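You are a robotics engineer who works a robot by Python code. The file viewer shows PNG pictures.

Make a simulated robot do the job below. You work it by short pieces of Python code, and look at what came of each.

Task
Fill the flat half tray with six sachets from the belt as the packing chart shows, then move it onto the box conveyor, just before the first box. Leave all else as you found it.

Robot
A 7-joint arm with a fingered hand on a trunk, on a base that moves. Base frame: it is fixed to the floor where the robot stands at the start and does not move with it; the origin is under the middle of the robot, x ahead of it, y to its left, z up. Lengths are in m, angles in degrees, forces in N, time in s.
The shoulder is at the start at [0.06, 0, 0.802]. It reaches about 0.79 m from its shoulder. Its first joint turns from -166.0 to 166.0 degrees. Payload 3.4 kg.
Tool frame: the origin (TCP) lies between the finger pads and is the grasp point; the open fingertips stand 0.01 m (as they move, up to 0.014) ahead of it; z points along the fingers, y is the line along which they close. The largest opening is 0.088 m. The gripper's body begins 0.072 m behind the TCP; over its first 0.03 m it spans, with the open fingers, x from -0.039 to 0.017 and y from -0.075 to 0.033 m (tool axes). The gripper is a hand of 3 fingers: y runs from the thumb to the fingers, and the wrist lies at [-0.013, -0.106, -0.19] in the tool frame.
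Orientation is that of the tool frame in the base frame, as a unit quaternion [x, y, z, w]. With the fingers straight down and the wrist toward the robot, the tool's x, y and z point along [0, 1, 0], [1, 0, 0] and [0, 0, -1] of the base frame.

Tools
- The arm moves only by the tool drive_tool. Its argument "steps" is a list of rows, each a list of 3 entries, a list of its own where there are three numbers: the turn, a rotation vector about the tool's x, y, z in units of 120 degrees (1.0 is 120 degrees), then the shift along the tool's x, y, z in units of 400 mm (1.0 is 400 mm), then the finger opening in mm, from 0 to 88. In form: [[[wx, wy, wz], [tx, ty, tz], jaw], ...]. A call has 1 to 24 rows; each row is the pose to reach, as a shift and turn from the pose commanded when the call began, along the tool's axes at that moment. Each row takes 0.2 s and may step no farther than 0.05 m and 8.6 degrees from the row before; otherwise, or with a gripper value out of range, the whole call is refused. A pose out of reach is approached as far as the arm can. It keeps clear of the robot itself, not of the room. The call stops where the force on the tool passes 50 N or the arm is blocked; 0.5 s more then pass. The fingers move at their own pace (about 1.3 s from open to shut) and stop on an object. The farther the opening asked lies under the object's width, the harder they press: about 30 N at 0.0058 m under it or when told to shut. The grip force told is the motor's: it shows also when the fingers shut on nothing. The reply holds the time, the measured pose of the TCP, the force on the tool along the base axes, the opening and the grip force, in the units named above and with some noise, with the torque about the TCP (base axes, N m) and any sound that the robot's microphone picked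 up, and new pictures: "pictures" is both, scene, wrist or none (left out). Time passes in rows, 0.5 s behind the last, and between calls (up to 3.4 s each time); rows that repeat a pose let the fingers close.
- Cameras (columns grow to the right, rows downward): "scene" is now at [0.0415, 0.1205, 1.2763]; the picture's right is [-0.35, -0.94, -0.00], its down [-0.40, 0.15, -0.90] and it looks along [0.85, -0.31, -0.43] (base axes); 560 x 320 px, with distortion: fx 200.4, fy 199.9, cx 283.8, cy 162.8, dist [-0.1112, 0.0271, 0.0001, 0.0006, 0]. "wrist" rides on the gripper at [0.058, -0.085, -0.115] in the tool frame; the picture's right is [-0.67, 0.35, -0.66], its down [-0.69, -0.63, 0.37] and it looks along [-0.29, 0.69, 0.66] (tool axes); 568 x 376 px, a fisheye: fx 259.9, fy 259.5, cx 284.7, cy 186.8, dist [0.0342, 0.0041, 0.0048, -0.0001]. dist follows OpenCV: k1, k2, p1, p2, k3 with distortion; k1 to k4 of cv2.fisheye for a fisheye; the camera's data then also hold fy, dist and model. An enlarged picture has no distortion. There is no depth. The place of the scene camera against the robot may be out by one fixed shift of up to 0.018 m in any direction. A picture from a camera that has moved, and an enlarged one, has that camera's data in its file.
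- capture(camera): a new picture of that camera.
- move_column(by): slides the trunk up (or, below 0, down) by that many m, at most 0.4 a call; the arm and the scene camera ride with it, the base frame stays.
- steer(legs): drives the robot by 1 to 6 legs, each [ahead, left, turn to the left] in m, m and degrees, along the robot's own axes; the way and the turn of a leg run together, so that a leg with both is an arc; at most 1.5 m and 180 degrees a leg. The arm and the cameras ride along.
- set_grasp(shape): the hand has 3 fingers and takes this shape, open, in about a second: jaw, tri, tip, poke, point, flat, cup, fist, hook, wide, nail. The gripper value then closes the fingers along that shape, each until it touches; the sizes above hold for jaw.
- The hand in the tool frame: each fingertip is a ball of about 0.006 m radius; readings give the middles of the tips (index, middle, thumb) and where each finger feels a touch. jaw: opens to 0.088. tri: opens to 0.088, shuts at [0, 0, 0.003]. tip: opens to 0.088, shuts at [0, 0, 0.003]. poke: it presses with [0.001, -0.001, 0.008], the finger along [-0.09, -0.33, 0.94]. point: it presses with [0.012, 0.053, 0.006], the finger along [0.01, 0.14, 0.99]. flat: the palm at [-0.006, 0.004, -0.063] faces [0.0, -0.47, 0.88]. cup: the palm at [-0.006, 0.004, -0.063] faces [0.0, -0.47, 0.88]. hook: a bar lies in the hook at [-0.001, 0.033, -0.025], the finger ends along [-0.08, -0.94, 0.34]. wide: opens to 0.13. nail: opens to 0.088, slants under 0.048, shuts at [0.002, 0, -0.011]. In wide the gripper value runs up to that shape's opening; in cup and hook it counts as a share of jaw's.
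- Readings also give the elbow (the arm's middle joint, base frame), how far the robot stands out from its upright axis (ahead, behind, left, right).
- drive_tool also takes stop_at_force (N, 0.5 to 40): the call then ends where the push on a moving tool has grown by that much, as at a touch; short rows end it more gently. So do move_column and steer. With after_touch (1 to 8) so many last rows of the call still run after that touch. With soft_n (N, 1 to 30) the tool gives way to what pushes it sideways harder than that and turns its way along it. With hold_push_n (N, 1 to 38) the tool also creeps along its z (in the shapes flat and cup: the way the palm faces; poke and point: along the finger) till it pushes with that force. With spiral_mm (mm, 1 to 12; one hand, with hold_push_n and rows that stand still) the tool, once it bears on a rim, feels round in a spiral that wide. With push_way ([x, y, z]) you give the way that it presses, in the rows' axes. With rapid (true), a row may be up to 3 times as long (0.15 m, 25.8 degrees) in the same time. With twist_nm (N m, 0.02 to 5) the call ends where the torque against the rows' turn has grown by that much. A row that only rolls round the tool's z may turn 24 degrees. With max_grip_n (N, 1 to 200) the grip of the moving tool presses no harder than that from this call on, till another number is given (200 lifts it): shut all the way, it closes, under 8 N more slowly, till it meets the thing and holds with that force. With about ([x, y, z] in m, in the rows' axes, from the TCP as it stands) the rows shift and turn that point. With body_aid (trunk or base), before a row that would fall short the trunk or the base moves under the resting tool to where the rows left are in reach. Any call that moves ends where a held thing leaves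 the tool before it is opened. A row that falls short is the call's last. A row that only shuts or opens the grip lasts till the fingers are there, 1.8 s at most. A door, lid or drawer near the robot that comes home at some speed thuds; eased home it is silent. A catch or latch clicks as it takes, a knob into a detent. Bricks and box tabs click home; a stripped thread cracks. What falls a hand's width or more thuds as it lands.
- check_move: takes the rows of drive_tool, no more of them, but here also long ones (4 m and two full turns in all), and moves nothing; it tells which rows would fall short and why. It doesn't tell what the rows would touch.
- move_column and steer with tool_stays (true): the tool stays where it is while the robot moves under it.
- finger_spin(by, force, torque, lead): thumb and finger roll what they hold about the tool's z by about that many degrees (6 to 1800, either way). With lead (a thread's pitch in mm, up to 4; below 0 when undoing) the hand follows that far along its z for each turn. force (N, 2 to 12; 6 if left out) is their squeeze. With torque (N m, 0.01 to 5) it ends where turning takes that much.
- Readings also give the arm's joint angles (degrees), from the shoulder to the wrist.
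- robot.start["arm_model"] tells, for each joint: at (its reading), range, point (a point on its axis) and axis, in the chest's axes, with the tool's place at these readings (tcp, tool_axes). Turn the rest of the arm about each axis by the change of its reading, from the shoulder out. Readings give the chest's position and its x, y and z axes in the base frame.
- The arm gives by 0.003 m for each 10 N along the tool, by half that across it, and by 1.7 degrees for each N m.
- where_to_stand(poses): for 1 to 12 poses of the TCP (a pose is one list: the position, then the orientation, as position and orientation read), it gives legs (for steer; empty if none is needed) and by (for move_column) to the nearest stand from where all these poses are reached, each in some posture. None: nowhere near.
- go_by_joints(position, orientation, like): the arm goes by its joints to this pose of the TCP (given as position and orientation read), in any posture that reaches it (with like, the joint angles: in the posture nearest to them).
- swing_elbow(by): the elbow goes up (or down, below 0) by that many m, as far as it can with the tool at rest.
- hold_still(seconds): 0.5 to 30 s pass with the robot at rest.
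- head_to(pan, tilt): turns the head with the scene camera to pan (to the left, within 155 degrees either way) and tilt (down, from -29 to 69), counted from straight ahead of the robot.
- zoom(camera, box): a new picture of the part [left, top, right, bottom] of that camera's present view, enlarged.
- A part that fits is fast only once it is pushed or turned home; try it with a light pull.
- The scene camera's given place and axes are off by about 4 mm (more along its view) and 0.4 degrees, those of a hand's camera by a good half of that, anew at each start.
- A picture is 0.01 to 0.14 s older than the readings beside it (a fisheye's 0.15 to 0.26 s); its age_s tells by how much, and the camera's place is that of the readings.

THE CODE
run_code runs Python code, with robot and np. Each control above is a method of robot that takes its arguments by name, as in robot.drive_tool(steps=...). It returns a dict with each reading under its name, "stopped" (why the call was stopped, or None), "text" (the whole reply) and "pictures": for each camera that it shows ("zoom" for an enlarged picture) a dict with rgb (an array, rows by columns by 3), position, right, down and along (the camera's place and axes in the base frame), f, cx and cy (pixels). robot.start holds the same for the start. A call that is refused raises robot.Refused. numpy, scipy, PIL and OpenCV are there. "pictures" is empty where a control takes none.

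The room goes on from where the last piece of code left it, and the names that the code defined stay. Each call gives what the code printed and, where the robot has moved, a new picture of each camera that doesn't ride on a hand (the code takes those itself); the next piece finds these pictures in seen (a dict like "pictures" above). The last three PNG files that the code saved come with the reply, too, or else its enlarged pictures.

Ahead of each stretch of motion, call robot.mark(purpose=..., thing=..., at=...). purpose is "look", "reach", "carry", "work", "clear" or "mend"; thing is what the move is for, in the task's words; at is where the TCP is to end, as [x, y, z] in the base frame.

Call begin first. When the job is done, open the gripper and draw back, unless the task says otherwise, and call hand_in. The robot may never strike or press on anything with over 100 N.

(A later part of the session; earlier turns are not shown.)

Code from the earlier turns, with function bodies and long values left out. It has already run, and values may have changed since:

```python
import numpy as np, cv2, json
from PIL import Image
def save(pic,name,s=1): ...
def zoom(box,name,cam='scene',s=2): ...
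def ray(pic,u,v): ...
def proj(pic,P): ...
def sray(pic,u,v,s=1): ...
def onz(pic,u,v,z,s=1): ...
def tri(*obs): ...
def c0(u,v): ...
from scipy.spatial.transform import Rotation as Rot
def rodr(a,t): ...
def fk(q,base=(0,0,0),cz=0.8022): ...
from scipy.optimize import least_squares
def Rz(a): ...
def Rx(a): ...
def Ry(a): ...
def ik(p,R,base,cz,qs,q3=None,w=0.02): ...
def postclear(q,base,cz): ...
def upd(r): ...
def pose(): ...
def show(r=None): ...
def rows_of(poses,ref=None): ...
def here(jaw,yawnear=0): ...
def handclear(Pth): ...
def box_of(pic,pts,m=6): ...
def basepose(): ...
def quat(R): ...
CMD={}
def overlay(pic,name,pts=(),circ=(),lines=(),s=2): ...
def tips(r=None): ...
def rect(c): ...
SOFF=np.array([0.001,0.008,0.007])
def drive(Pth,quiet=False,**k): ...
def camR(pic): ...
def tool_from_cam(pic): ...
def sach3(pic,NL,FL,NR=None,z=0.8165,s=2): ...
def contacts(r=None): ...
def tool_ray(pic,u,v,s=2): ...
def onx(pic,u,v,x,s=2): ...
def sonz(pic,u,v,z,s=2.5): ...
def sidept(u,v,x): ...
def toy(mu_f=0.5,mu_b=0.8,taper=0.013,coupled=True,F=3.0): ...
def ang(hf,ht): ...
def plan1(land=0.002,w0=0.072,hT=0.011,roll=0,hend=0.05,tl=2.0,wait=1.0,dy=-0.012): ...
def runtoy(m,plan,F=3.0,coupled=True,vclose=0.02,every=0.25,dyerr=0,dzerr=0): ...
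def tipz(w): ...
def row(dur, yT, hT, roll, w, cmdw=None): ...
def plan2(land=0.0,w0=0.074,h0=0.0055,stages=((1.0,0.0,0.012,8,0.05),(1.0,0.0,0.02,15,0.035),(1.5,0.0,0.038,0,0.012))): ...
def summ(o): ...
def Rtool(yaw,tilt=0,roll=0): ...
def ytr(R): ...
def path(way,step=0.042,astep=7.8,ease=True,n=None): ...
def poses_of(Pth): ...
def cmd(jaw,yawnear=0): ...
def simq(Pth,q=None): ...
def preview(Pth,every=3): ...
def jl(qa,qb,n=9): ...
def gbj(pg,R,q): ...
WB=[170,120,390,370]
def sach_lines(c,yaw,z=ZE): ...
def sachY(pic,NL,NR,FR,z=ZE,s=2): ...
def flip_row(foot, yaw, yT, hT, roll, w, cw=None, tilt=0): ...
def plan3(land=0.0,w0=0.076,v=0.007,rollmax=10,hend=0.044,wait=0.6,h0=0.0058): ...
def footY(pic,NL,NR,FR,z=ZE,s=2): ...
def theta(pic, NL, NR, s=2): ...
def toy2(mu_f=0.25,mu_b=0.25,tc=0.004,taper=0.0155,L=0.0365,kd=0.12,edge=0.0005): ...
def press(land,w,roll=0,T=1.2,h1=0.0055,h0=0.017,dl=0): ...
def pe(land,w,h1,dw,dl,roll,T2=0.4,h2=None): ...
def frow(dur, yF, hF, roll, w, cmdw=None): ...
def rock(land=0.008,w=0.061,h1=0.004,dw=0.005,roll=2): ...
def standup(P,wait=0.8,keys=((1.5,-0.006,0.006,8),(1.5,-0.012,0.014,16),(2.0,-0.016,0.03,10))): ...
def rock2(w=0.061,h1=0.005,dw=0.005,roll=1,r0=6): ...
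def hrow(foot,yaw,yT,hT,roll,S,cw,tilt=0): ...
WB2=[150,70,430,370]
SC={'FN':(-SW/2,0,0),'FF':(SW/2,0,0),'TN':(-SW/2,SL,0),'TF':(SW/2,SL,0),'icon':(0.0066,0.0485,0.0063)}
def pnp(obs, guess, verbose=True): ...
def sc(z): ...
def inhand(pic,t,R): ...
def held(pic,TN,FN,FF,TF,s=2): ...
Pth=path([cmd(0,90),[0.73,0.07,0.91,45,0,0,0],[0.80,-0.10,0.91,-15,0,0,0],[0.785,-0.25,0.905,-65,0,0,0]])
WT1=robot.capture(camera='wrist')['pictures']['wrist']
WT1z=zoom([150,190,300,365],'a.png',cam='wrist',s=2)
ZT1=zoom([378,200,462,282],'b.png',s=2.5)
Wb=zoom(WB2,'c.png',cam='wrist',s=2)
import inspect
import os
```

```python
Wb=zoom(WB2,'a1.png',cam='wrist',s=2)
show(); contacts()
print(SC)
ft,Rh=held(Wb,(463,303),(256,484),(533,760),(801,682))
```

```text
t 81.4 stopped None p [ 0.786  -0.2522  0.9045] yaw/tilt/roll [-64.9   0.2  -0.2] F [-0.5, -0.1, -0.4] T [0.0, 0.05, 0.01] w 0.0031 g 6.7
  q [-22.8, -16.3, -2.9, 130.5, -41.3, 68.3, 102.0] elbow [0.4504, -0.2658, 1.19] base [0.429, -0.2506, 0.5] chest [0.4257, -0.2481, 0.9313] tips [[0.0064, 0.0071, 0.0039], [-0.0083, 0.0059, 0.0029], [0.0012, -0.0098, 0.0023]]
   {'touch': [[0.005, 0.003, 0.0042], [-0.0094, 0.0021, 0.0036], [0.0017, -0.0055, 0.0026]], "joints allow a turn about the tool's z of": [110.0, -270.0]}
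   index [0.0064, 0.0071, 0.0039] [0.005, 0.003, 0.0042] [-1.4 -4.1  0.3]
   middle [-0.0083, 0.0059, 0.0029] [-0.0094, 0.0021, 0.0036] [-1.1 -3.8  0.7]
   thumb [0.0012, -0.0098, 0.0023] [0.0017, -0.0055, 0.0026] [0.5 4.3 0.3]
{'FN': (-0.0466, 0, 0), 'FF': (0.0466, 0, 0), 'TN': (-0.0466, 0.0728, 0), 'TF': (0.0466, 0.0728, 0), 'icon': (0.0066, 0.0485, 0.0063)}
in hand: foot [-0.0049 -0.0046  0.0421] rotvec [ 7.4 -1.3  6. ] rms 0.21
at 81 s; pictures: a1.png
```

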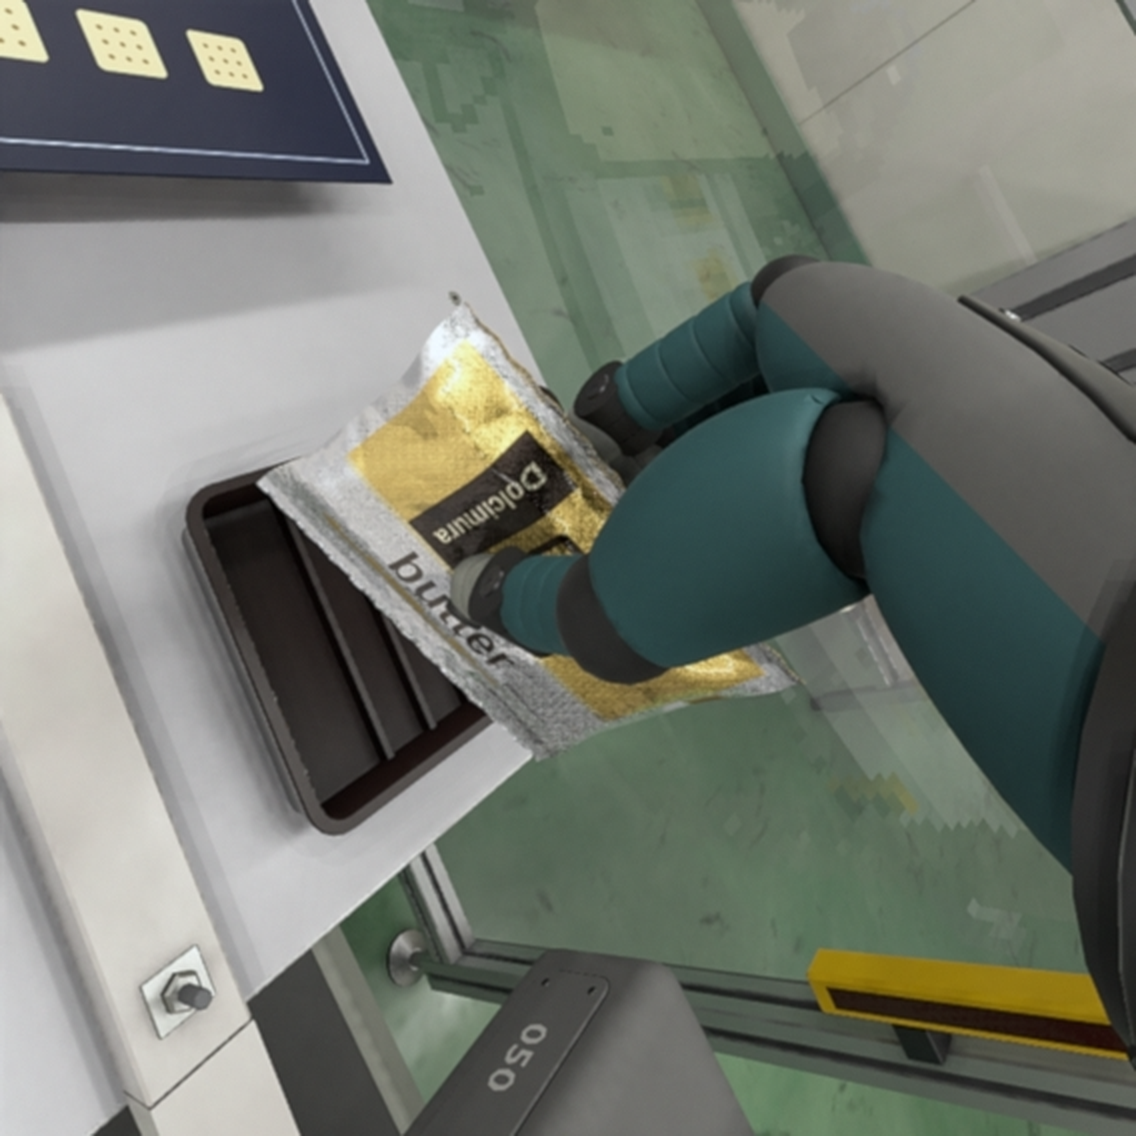

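```python
def crop(pic,name,box,k=6,gain=1.0,gamma=1.0):
    # box in picture px; returns nothing; saves enlarged crop with grid labels in picture px
    x0,y0,x1,y1=box; im=pic['rgb'][y0:y1,x0:x1].astype(np.float32)/255
    im=np.clip((im**gamma)*gain,0,1); im=cv2.resize((im*255).astype(np.uint8),None,fx=k,fy=k,interpolation=cv2.INTER_CUBIC)
    Image.fromarray(im).save(name)
crop(WT1z,'a1.png',(160,20,460,360),k=3,gamma=0.6)
crop(ZT1,'a2.png',(130,50,410,310),k=4,gamma=0.6)
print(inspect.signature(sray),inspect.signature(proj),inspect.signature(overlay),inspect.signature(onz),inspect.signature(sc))
print(sray(WT1z,0,0,2), ray(WT1z,0,0), ray(WT1z,-0.25,-0.25))
```

```text
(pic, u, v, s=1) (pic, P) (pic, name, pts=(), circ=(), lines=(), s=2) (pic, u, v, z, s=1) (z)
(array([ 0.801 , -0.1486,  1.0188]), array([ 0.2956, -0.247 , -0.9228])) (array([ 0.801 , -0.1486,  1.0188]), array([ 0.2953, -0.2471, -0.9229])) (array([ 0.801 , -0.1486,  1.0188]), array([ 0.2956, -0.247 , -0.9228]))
at 81 s; pictures: a1.png, a2.png
```

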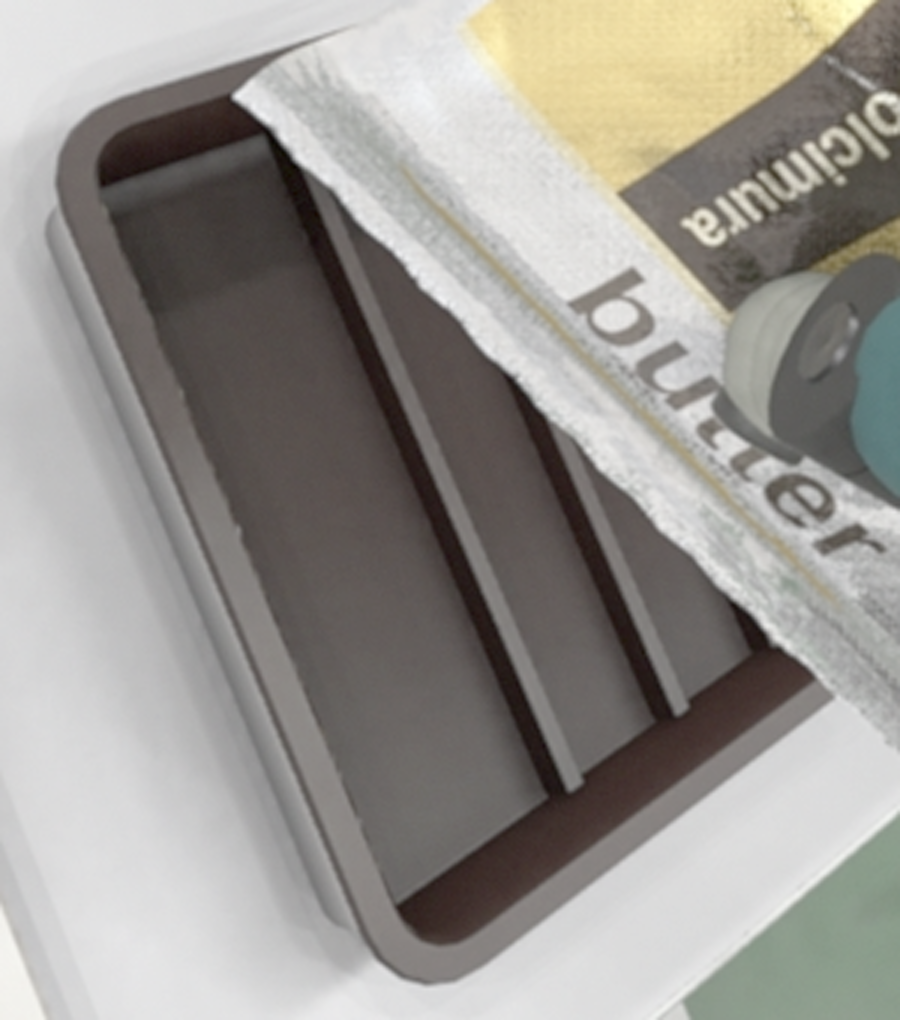

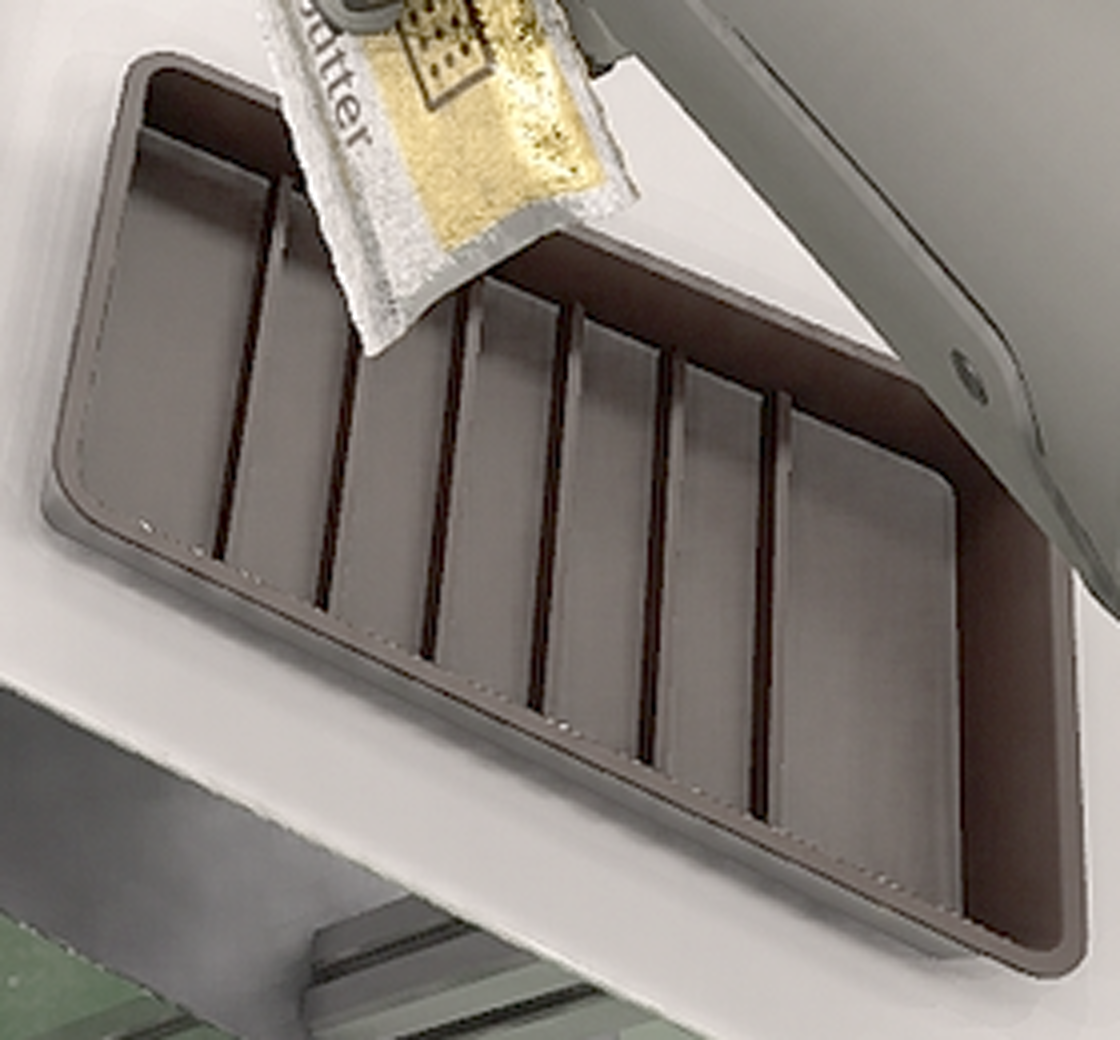

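```python
def cpx(off,k,u,v): return (off[0]+(u+.5)/k-.5, off[1]+(v+.5)/k-.5)
OBS=[]
def add(pic,off,k,key,*uvs):
    for u,v in uvs: OBS.append((pic,key,*cpx(off,k,u,v)))
o1_,o2_=(160,20),(130,50)
add(WT1z,o1_,3,'Lo',(57,190),(355,930)); add(WT1z,o1_,3,'Li',(103,190),(400,905))
add(WT1z,o1_,3,'No',(470,975),(828,700)); add(WT1z,o1_,3,'Ni',(462,937),(810,680))
add(WT1z,o1_,3,'Fo',(105,103),(335,33)); add(WT1z,o1_,3,'Fi',(128,130),(232,96))
add(WT1z,o1_,3,'Nf',(402,900),(548,792),(752,650)); add(WT1z,o1_,3,'Ff',(105,187),(265,135))
add(WT1z,o1_,3,'r6',(575,787),(325,205)); add(WT1z,o1_,3,'b6',(550,793),(270,145)); add(WT1z,o1_,3,'r5',(681,711),(562,447))
add(ZT1,o2_,4,'Lo',(122,85),(54,440)); add(ZT1,o2_,4,'Fo',(185,56),(278,95),(565,225),(890,358)); add(ZT1,o2_,4,'No',(100,530),(1020,972))
add(ZT1,o2_,4,'Ro',(1068,570),(1086,930)); add(ZT1,o2_,4,'Ri',(1048,555),(1062,925))
add(ZT1,o2_,4,'Ff',(142,127),(268,178),(795,402),(940,470)); add(ZT1,o2_,4,'Rf',(957,500),(963,910))
add(ZT1,o2_,4,'r1',(783,397),(775,815)); add(ZT1,o2_,4,'b1',(765,400),(752,810)); add(ZT1,o2_,4,'r2',(679,352),(660,760)); add(ZT1,o2_,4,'r3',(577,305),(548,710))
add(ZT1,o2_,4,'r4',(475,290),(440,655)); add(ZT1,o2_,4,'r5',(364,360),(333,608)); add(ZT1,o2_,4,'r6',(286,180),(229,558))
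names=['cx','cy','yaw','zr','zf','L','W','lip','Wf','Lf','r1','pitch','hr','tr','sx','sy','sz']
x0=np.array([0.76,-0.325,-3,0.785,0.757,0.18,0.112,0.005,0.10,0.168,-0.05,0.02,0.005,0.003,*SOFF])
def tline(x,key):
    D=dict(zip(names,x)); R=Rz(D['yaw']); c=np.array([D['cx'],D['cy'],0]); ex,ey=R[:,0],R[:,1]
    if key[0] in 'rb' and key[1].isdigit():
        y=D['r1']+(int(key[1])-1)*D['pitch']
        return (c+ey*y+[0,0,D['zf']+D['hr']],ex) if key[0]=='r' else (c+ey*(y+D['tr']/2)+[0,0,D['zf']],ex)
    sg={'L':1,'R':-1,'F':1,'N':-1}[key[0]]
    if key[0] in 'LR': h={'o':D['L']/2,'i':D['L']/2-D['lip'],'f':D['Lf']/2}[key[1]]; return c+ey*sg*h+[0,0,D['zf'] if key[1]=='f' else D['zr']],ex
    h={'o':D['W']/2,'i':D['W']/2-D['lip'],'f':D['Wf']/2}[key[1]]; return c+ex*sg*h+[0,0,D['zf'] if key[1]=='f' else D['zr']],ey
def fres(x,pri=0.003):
    e=[]
    for pic,key,u,v in OBS:
        o,d=ray(pic,u,v)
        if pic is ZT1: o=o+x[-3:]
        P,a=tline(x,key); n=np.cross(d,a); n/=np.linalg.norm(n); e.append((P-o)@n*1000/0.4)
    e+=list((x[-3:]-SOFF)/pri); e.append((x[13]-0.003)/0.0005)
    return e
so=least_squares(fres,x0,x_scale=np.where(np.arange(len(x0))==2,1,0.001))
cov=np.linalg.inv(so.jac.T@so.jac)
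for n,v,s in zip(names,so.x,np.sqrt(np.diag(cov))): print(n,round(v,4),round(s,4))
print(np.round(np.array(so.fun)*0.4,1))
print('bolt',tri((WT1z,378,970,2),(sc(ZT1),224,373,2.5)))
```

```text
cx 0.7767 0.0002
cy -0.3432 0.0014
yaw -3.0398 0.0773
zr 0.7757 0.002
zf 0.7543 0.0024
L 0.1871 0.0012
W 0.1169 0.0009
lip 0.0045 0.0002
Wf 0.1023 0.001
Lf 0.1713 0.0017
r1 -0.0504 0.0007
pitch 0.0205 0.0001
hr 0.0037 0.0007
tr 0.0032 0.0005
sx -0.0015 0.0022
sy 0.0011 0.0007
sz 0.0043 0.0021
[-0.7  1.3 -1.3 -0.2 -0.5  0.2 -0.3  0.7 -0.   0.4 -0.3 -0.2 -0.2 -0.4  0.4 -0.2  0.4  0.3 -0.6  0.4 -0.2  0.4  0.5  0.5  0.4 -0.1 -0.3  1.1 -0.3  0.4 -0.4
  0.6  0.  -0.2 -0.4  1.1  0.2 -1.3 -0.4  0.  -0.   0.1 -0.3  0.   0.1  0.1 -0.2  0.2 -0.1  0.1 -0.2 -0.2 -0.1 -0.3 -0.1 -0.3 -0.9 -0.4  0.2]
bolt (array([ 0.7225, -0.1966,  0.792 ]), [0.0024, 0.0024])
at 81 s; pictures: none, as the robot has not moved
```

```python
TR=dict(zip(names,so.x))
def trayP(lx,ly,z): return np.array([TR['cx'],TR['cy'],0])+Rz(TR['yaw'])@[lx,ly,0]+[0,0,z]
def ribY(k): return TR['r1']+(k-1)*TR['pitch']
def toolfor(foot,lean,ft,Rh,jaw=0):
    ey=Rz(TR['yaw'])[:,1]; ez=np.array([0,0,1.]); a=np.radians(lean)
    ys=-ey*np.cos(a)+ez*np.sin(a); zs=ey*np.sin(a)+ez*np.cos(a); Rs=np.c_[np.cross(ys,zs),ys,zs]
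    Rt=Rs@Rh.T; y,t,ro=ytr(Rt); y=(y+90+180)%360-180-90
    return [*(np.array(foot)-Rt@ft),y,t,ro,jaw]
w=toolfor(trayP(0,ribY(1)-0.007,0.785),73,ft,Rh); print(np.round(w,4))
Pth=path([cmd(0),[0.78,-0.36,0.875,-82,0,6,0],w]); print(len(Pth)); preview(Pth)
```

```text
[  0.7772  -0.4118   0.826  -87.5374   2.6463   9.4636   0.    ]
6
    1 [  0.784  -0.271   0.904 -68.523   0.      1.033] [-21. -16.  -5. 130. -41.  68. 101.] [ 0.45 -0.27  1.19] [0.367 0.373 0.445 0.498]
    4 [  0.779  -0.375   0.866 -83.794   0.27    6.942] [-11. -11. -20. 130. -39.  58.  96.] [ 0.47 -0.26  1.19] [0.367 0.379 0.541 0.594]
    6 [  0.777  -0.412   0.826 -87.537   2.646   9.464] [ -7.  -5. -26. 132. -39.  46.  96.] [ 0.5  -0.26  1.19] [0.367 0.383 0.572 0.625]
every row is in reach
fingertips at the last pose, as now bent (base frame): [[0.783, -0.418, 0.82], [0.768, -0.418, 0.821], [0.777, -0.401, 0.825]]
at 81 s; pictures: scene
```

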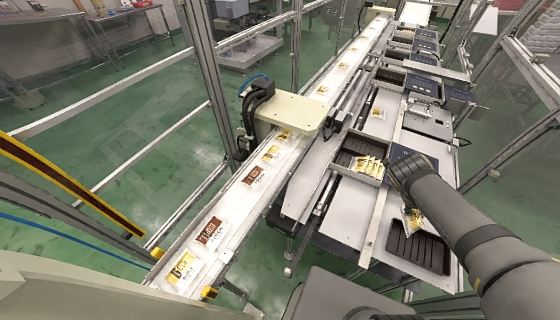

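```python
robot.mark(purpose='carry',thing='butter sachet (1)',at=[0.777,-0.412,0.796])
r=drive(Pth); contacts()
Wc=zoom(WB2,'a1.png',cam='wrist',s=2)
WT2=zoom([120,170,330,376],'a2.png',cam='wrist',s=2)
ZT2=zoom([378,200,462,282],'a3.png',s=2.5)
```

```text
t 83.1 stopped None p [ 0.7776 -0.4111  0.8244] yaw/tilt/roll [-87.4   2.4   9.4] F [-0.3, -0.2, 0.6] T [0.0, 0.02, 0.0] w 0.002 g 6.8
  q [-5.5, -4.4, -24.3, 132.1, -38.5, 45.9, 95.5] elbow [0.5019, -0.2607, 1.1914] base [0.429, -0.2506, 0.5] chest [0.4257, -0.2482, 0.9313] tips [[0.0064, 0.0071, 0.0039], [-0.0083, 0.0059, 0.0029], [0.0012, -0.0096, 0.0027]]
   {'touch': [[0.0059, 0.0033, 0.0038], [-0.0084, 0.0026, 0.0032], [0.0007, -0.0059, 0.0034]], "joints allow a turn about the tool's z of": [150.0, -270.0]}
  err [ 0.4  0.7 -1.6]
   index [0.0064, 0.0071, 0.0039] [0.0059, 0.0033, 0.0038] [-0.5 -3.8 -0.1]
   middle [-0.0083, 0.0059, 0.0029] [-0.0084, 0.0026, 0.0032] [-0.1 -3.3  0.3]
   thumb [0.0012, -0.0096, 0.0027] [0.0007, -0.0059, 0.0034] [-0.5  3.7  0.7]
at 83 s; pictures: scene, a1.png, a2.png, a3.png
```

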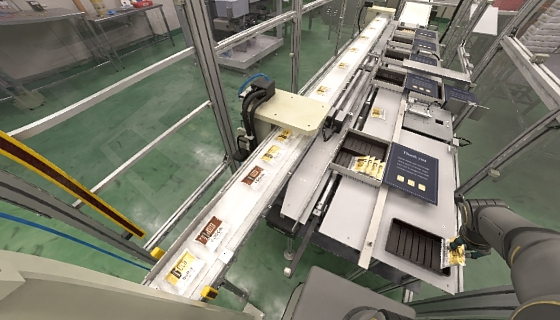

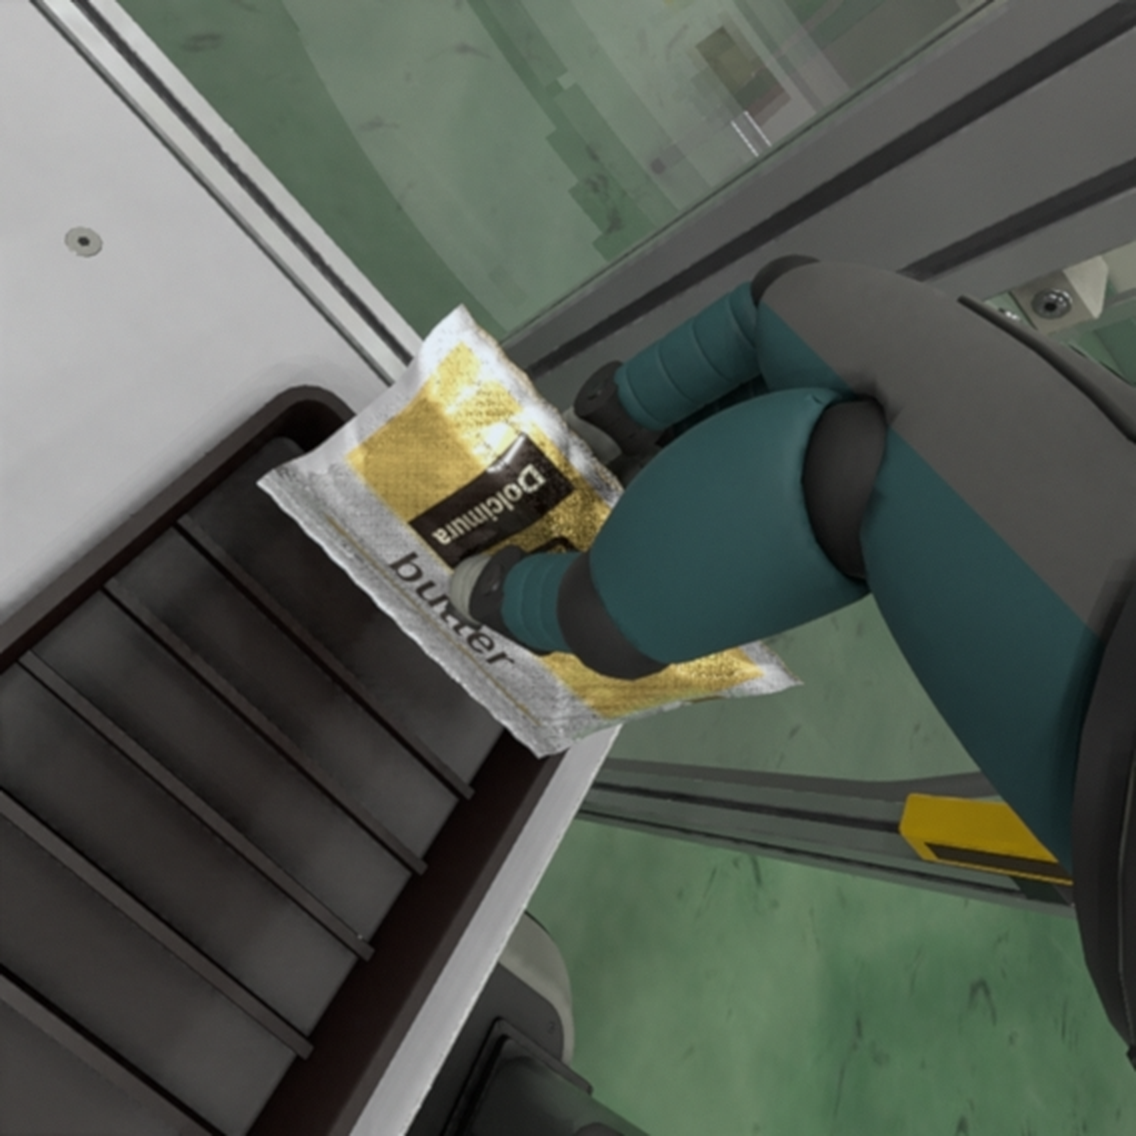

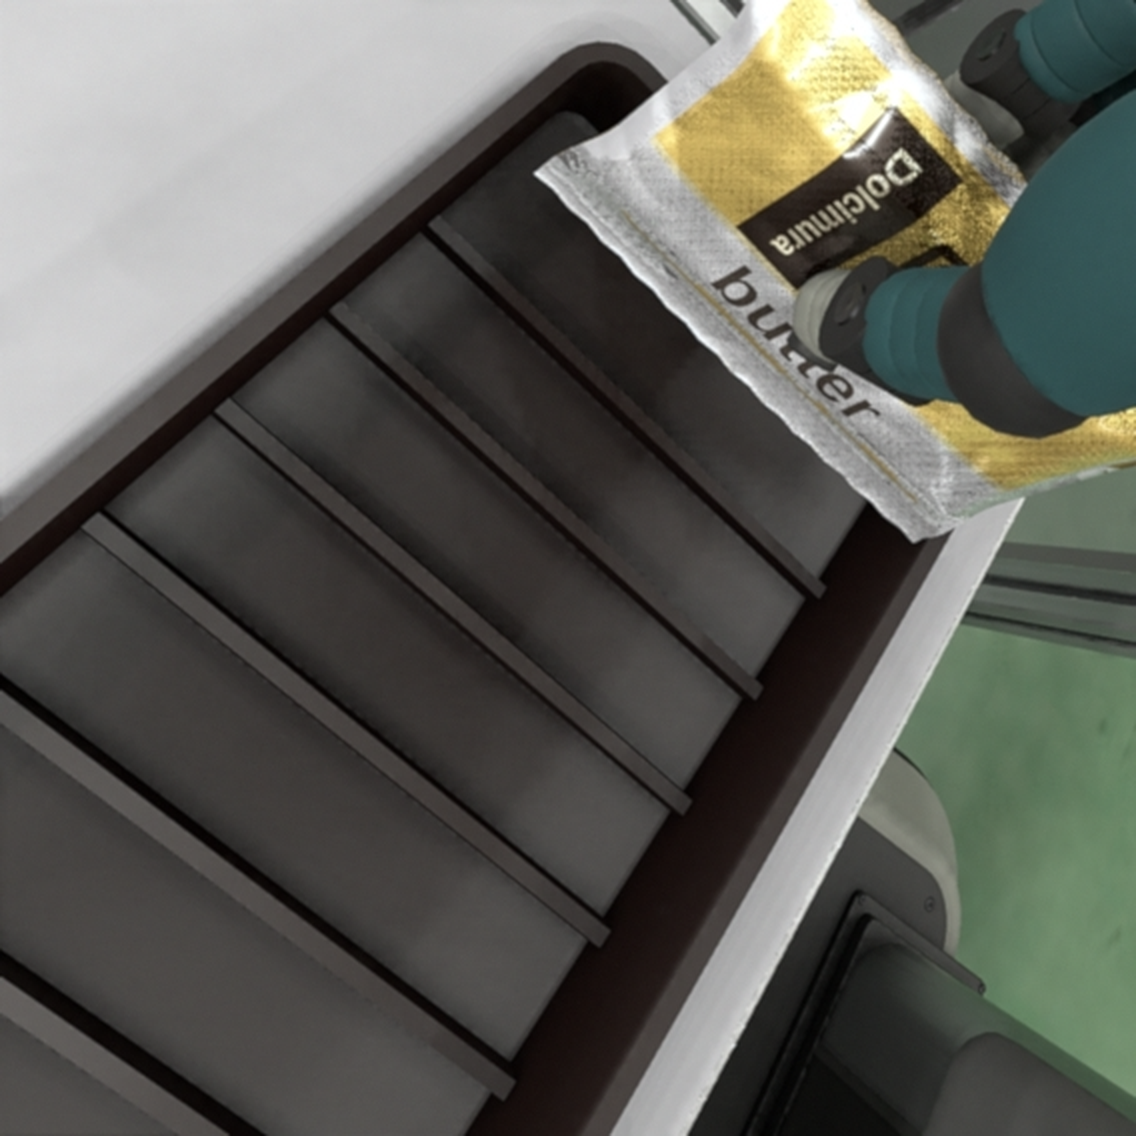

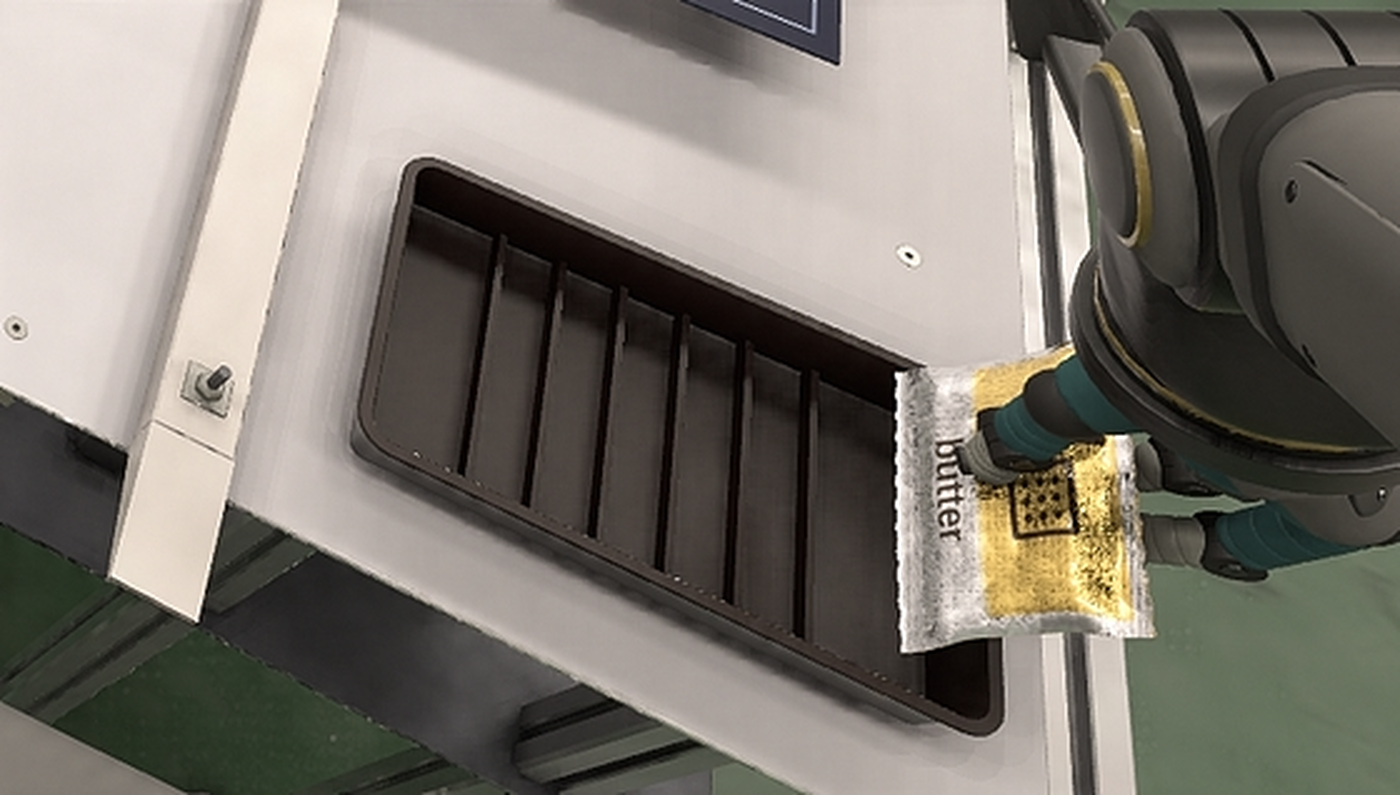

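```python
z0=(0,0)
add(WT2,z0,2,'Fo',(0,520),(565,55)); add(WT2,z0,2,'Fi',(0,565),(560,88)); add(WT2,z0,2,'Ff',(0,597),(555,115))
add(WT2,z0,2,'No',(608,1136),(948,535)); add(WT2,z0,2,'Ni',(555,1136),(920,545)); add(WT2,z0,2,'Nf',(467,1136),(866,500))
for k,uv in {'r1':((436,222),(820,590)),'r2':((338,308),(756,691)),'r3':((224,406),(686,807)),'r4':((92,520),(604,938)),'r5':((0,705),(508,1090)),'r6':((0,993),(200,1136))}.items(): add(WT2,z0,2,k,*uv)
so=least_squares(fres,so.x,x_scale=np.where(np.arange(len(x0))==2,1,0.001))
cov=np.linalg.inv(so.jac.T@so.jac)
for n,v,s in zip(names,so.x,np.sqrt(np.diag(cov))): print(n,round(v,4),round(s,4),end='; ')
print(); print(np.round(np.array(so.fun)*0.4,1))
TR=dict(zip(names,so.x))
ft,Rh=held(Wc,(463,303),(256,484),(535,758),(804,683))
p,Rt=tool_from_cam(Wc)
def totray(P): 
    q=Rz(TR['yaw']).T@(np.array(P)-[TR['cx'],TR['cy'],0]); return q
for k in ('FN','FF','TF'):
    P=p+Rt@(ft+Rh@np.array(SC[k])); print(k,P.round(4),totray(P).round(4), np.array(proj(ZT2,P-so.x[-3:]))*2.5)
print('rib1',ribY(1))
```

```text
cx 0.777 0.0001; cy -0.3414 0.0004; yaw -3.0479 0.0563; zr 0.7772 0.0005; zf 0.7562 0.0005; L 0.185 0.0005; W 0.1158 0.0004; lip 0.0045 0.0002; Wf 0.1013 0.0004; Lf 0.1691 0.0009; r1 -0.0491 0.0004; pitch 0.0201 0.0; hr 0.0042 0.0006; tr 0.0027 0.0005; sx 0.0023 0.0009; sy -0.0001 0.0006; sz -0.0004 0.0013; 
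[-0.8  1.1 -1.4 -0.2 -0.2  0.5  0.1  1.1 -0.1  0.3 -0.4 -0.4  0.  -0.2  0.6 -0.2  0.4  0.2 -0.6  0.3 -0.3  0.2  0.3  0.7  0.5 -0.1 -0.3  1.1 -0.3  0.3 -0.5
  0.6  0.  -0.2 -0.4  1.2  0.3 -1.2 -0.3  0.  -0.  -0.1 -0.6 -0.2 -0.2 -0.  -0.3  0.2 -0.1  0.2 -0.1 -0.   0.  -0.   0.1  0.2  0.6 -0.2 -0.1 -0.3 -0.   0.3
  0.1 -1.9  0.4  0.1 -0.8  0.3  0.2  0.3  0.2  0.1  0.1 -0.1  0.  -0.1 -0.  -0.2  0.1  0.2 -1.1 -1.  -0.2]
in hand: foot [-0.0048 -0.0047  0.0414] rotvec [ 6.9 -1.2  5.5] rms 0.22
FN [ 0.8199 -0.4016  0.7855] [ 0.0461 -0.0578  0.7855] [888.6539 368.9359]
FF [ 0.7268 -0.3977  0.7855] [-0.0471 -0.0588  0.7855] [893.0172 650.3203]
TF [ 0.726  -0.4183  0.8554] [-0.0468 -0.0794  0.8554] [1152.7497  638.4596]
rib1 -0.04910667310174089
at 83 s; pictures: none, as the robot has not moved
```

```python
w=toolfor(trayP(0.0003,ribY(1)-0.0052,0.7572),73,ft,Rh); print(np.round(w,4))
c=np.array(cmd(0,-90)); w=np.array(w)
Pth=[c+(w-c)*f for f in (0.3,0.62,0.87,1.0)]
r=drive(Pth); contacts()
Wd=zoom(WB2,'a1.png',cam='wrist',s=2)
```

```text
[  0.7779  -0.4074   0.7973 -88.035    2.4798  10.0157   0.    ]
t 84.4 stopped None p [ 0.7774 -0.407   0.7965] yaw/tilt/roll [-88.    2.5   9.7] F [-0.4, 0.1, -0.1] T [0.02, -0.01, 0.01] w 0.002 g 7.2
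  q [-5.4, 0.1, -24.0, 133.9, -39.5, 40.9, 99.5] elbow [0.5223, -0.2593, 1.1942] base [0.429, -0.2506, 0.5] chest [0.4258, -0.2482, 0.9313] tips [[0.0064, 0.0071, 0.0039], [-0.0083, 0.0059, 0.0029], [0.0012, -0.0096, 0.0027]]
   {'touch': [[0.0063, 0.0029, 0.0035], [-0.0094, 0.0023, 0.0029], [0.0008, -0.0057, 0.0031]], "joints allow a turn about the tool's z of": [160.0, -270.0]}
  err [-0.5  0.4 -0.8]
   index [0.0064, 0.0071, 0.0039] [0.0063, 0.0029, 0.0035] [-0.1 -4.2 -0.4]
   middle [-0.0083, 0.0059, 0.0029] [-0.0094, 0.0023, 0.0029] [-1.1 -3.6  0. ]
   thumb [0.0012, -0.0096, 0.0027] [0.0008, -0.0057, 0.0031] [-0.4  3.9  0.4]
at 84 s; pictures: scene, a1.png
```

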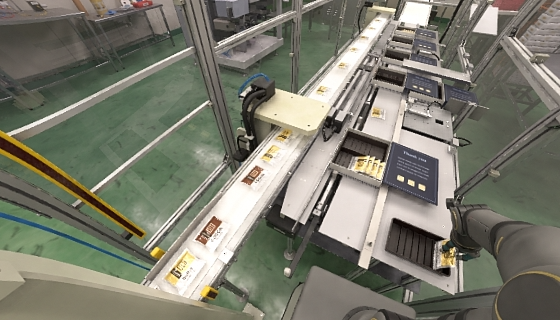

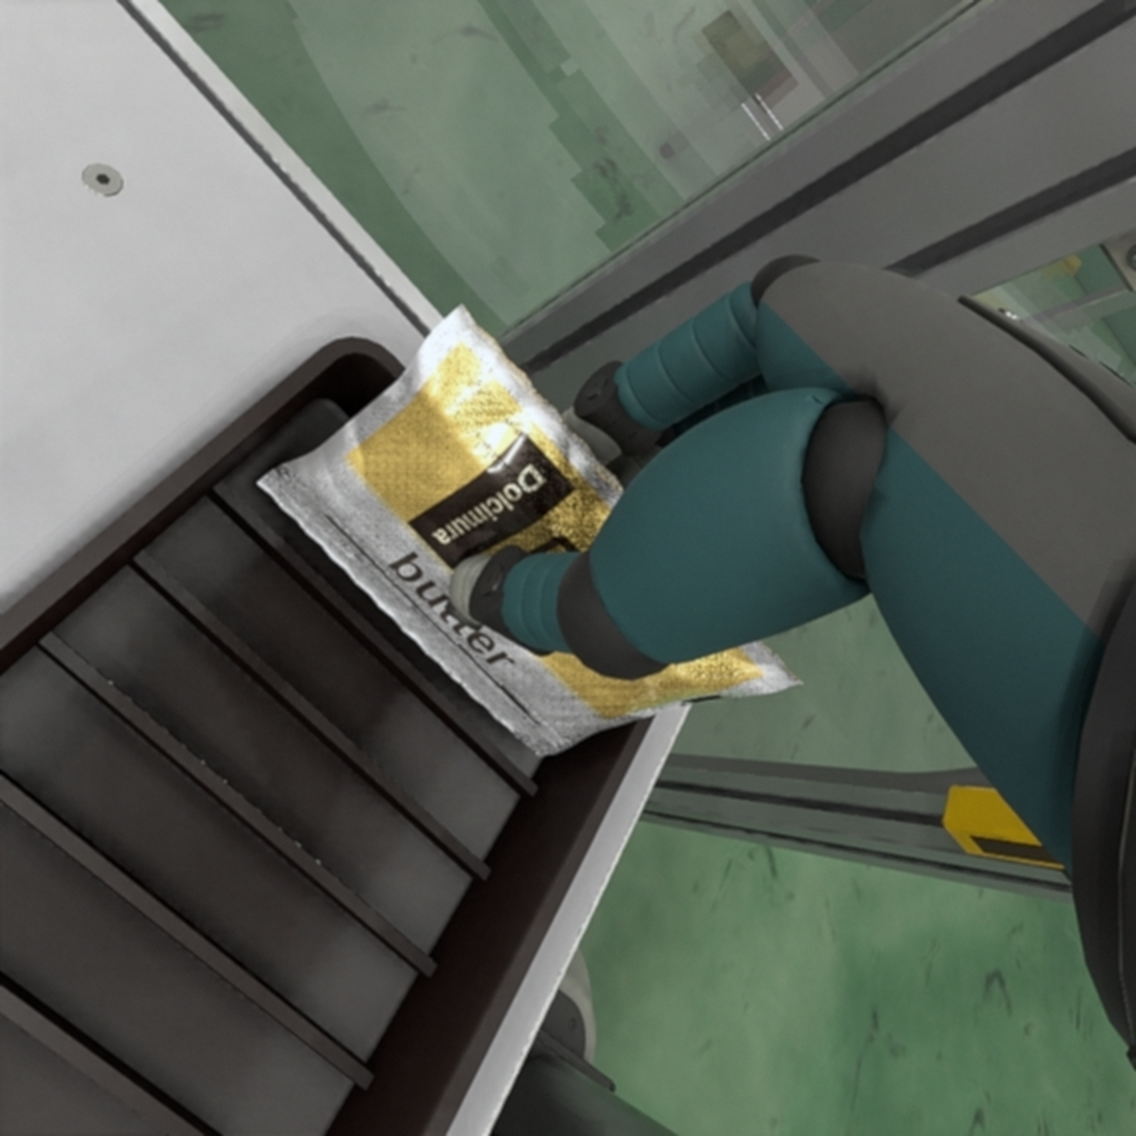

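```python
def relrows(c,seq):
    ey=Rz(TR['yaw'])[:,1]
    return [[*(np.array(c[:3])+ey*dy+[0,0,dz]),c[3],c[4],c[5],j] for dy,dz,j in seq]
c=cmd(0,-90)
Pth=relrows(c,[(0,-0.001,16),(-0.002,-0.001,26),(-0.007,0.001,30),(-0.015,0.004,30),(-0.023,0.008,30),(-0.031,0.013,30),(-0.036,0.024,30),(-0.036,0.045,34),(-0.030,0.065,40)])
robot.mark(purpose='clear',thing='butter sachet (1)',at=[float(v) for v in Pth[-1][:3]])
r=drive(Pth); contacts()
We=zoom(WB2,'a1.png',cam='wrist',s=2)
ZT3=zoom([378,200,482,292],'a2.png',s=2.5)
```

```text
t 87.3 stopped None p [ 0.7757 -0.4378  0.8593] yaw/tilt/roll [-88.    2.5  10.3] F [-0.3, -0.1, 0.2] T [0.0, 0.0, 0.0] w 0.0381 g 0.2
  q [-2.4, -6.8, -25.9, 126.8, -34.7, 50.4, 85.8] elbow [0.4876, -0.2635, 1.1921] base [0.429, -0.2506, 0.5] chest [0.4257, -0.2483, 0.9313] tips [[0.0047, 0.0254, 0.0029], [-0.0092, 0.0264, 0.0031], [-0.0003, -0.0256, 0.0023]]
   {"joints allow a turn about the tool's z of": [140.0, -260.0]}
  err [-0.6 -0.5 -3. ]
   index [0.0047, 0.0254, 0.0029] None None
   middle [-0.0092, 0.0264, 0.0031] None None
   thumb [-0.0003, -0.0256, 0.0023] None None
at 87 s; pictures: scene, a1.png, a2.png
```

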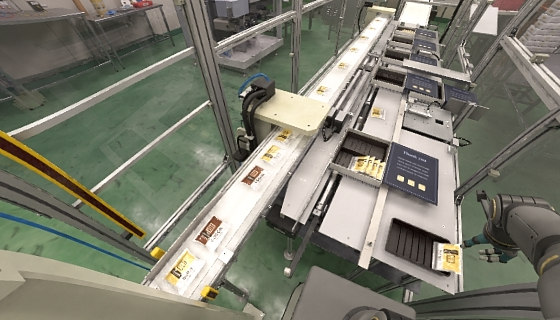

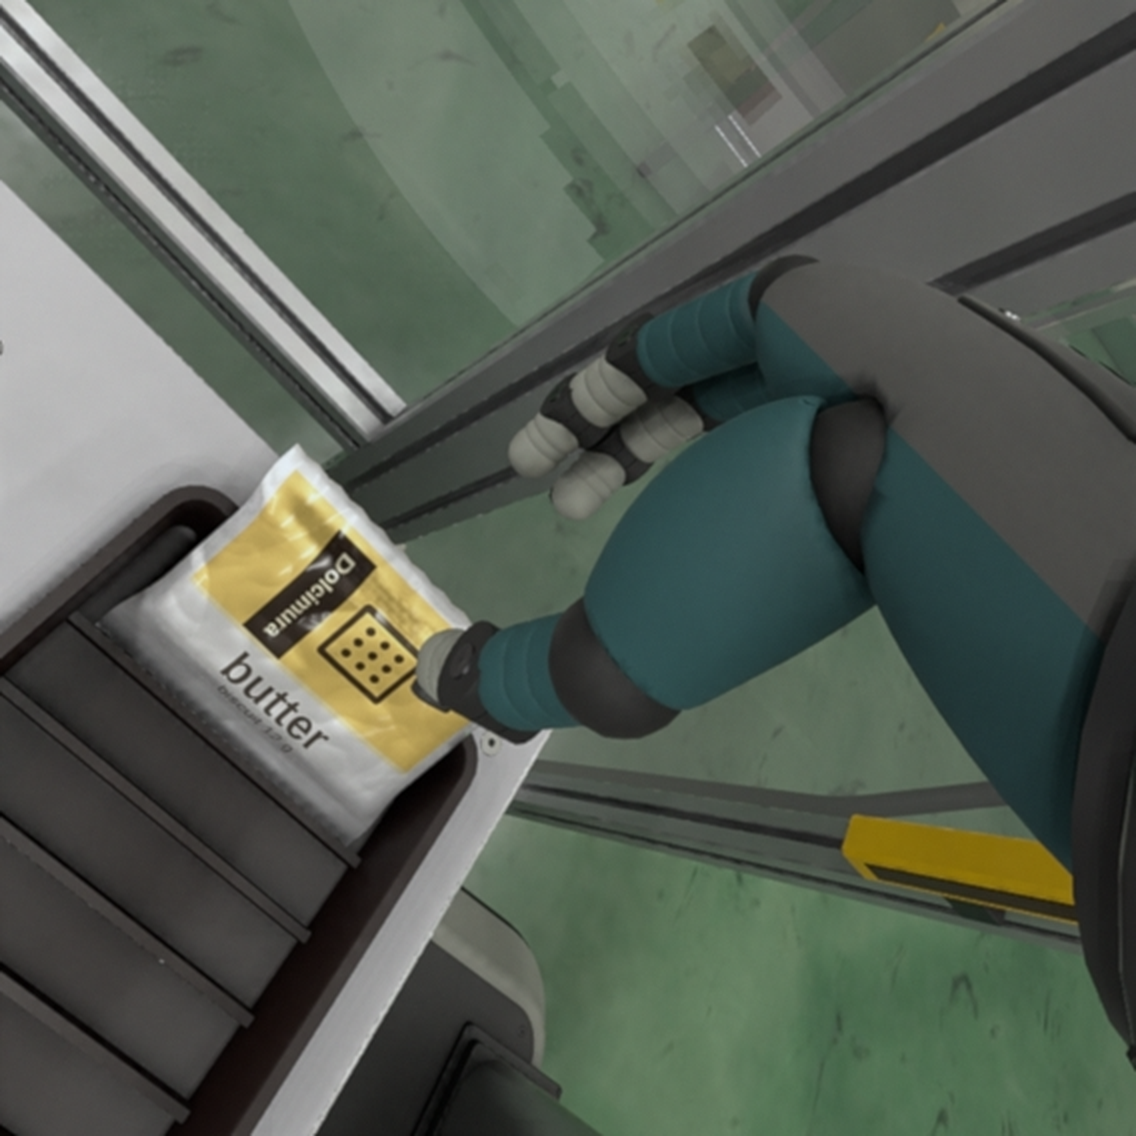

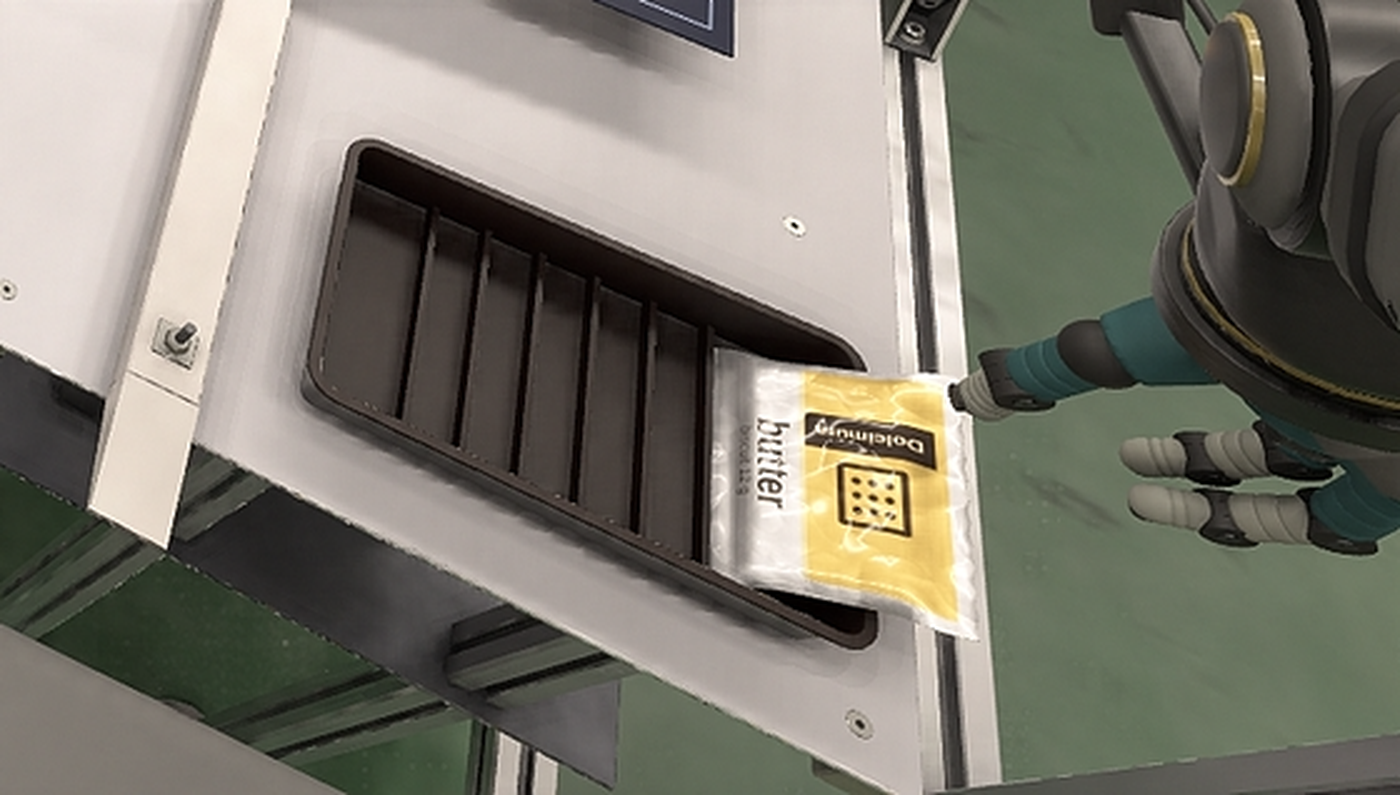

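```python
t_,R_=pnp([(We,'FN',97,622,2),(We,'TN',297,445,2),(We,'FF',352,845,2)],(trayP(0,ribY(1)-0.002,0.757),177,37))
print(totray(t_))
f2=np.array([0.762,0.1823]); 
hv=hrow(f2,84,0.0065,0.030,6.5,0.0726,60); print(np.round(hv,4))
Pth=path([cmd(40,-90),[0.785,-0.27,0.90,-55,0,5,50],[0.80,-0.10,0.91,-8,0,3,60],[0.785,0.08,0.905,46,0,4,60],[hv[0]+0.002,hv[1]-0.025,0.872,77,0,6,60],hv],step=0.047,astep=8.3)
print(len(Pth)); preview(Pth)
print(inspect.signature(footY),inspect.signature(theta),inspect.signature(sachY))
```

```text
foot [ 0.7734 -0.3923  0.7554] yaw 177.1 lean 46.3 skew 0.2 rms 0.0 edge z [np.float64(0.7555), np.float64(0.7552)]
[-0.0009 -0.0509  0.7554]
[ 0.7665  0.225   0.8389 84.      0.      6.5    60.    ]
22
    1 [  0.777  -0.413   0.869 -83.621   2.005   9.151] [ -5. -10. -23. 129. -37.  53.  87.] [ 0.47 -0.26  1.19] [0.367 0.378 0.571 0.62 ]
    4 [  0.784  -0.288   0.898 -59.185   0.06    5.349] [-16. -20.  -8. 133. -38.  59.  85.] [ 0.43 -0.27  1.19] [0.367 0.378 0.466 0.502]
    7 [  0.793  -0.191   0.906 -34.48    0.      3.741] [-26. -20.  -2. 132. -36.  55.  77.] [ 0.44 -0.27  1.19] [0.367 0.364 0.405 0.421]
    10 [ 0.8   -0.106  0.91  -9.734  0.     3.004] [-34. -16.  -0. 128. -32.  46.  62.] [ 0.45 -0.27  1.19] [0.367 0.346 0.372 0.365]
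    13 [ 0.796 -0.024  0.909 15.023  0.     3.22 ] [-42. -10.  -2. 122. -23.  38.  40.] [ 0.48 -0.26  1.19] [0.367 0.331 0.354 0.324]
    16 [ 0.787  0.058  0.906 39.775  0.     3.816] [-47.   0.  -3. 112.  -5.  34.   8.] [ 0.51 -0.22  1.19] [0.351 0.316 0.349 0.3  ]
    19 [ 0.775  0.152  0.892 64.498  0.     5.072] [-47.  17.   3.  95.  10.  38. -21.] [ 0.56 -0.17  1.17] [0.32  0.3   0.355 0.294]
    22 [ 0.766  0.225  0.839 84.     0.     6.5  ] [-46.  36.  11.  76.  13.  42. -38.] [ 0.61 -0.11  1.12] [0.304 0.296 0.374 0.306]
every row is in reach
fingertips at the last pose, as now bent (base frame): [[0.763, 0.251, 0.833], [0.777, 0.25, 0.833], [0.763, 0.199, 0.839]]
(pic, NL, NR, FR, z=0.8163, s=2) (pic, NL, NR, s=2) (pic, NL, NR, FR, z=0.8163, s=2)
at 87 s; pictures: scene
```

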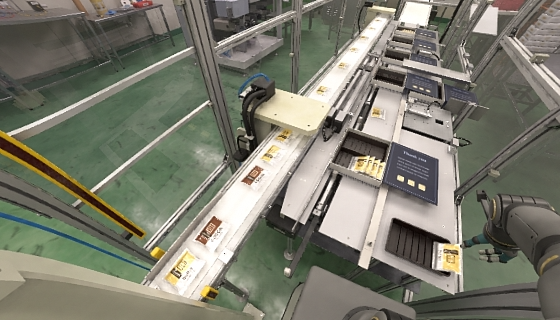

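```python
robot.mark(purpose='reach',thing='cocoa sachet (2)',at=[0.7665,0.22,0.814])
r=drive(Pth)
Wa=zoom(WB,'a1.png',cam='wrist',s=2)
Za=zoom([215,140,295,215],'a2.png',s=2)
```

```text
t 92.8 stopped None p [0.7655 0.2257 0.8379] yaw/tilt/roll [83.9  0.1  6.7] F [1.0, -0.5, 0.3] T [0.0, -0.01, 0.01] w 0.0607 g 0.0
  q [-48.2, 36.0, 7.7, 75.8, 15.1, 42.8, -38.7] elbow [0.6043, -0.1083, 1.1211] base [0.429, -0.2506, 0.5] chest [0.4273, -0.2478, 0.9306] tips [[0.0049, 0.0365, 0.0023], [-0.0089, 0.0357, 0.0026], [0.0003, -0.036, 0.0034]]
   {"joints allow a turn about the tool's z of": [110.0, -50.0]}
  err [-1.   0.7 -1. ]
at 93 s; pictures: scene, a1.png, a2.png
```

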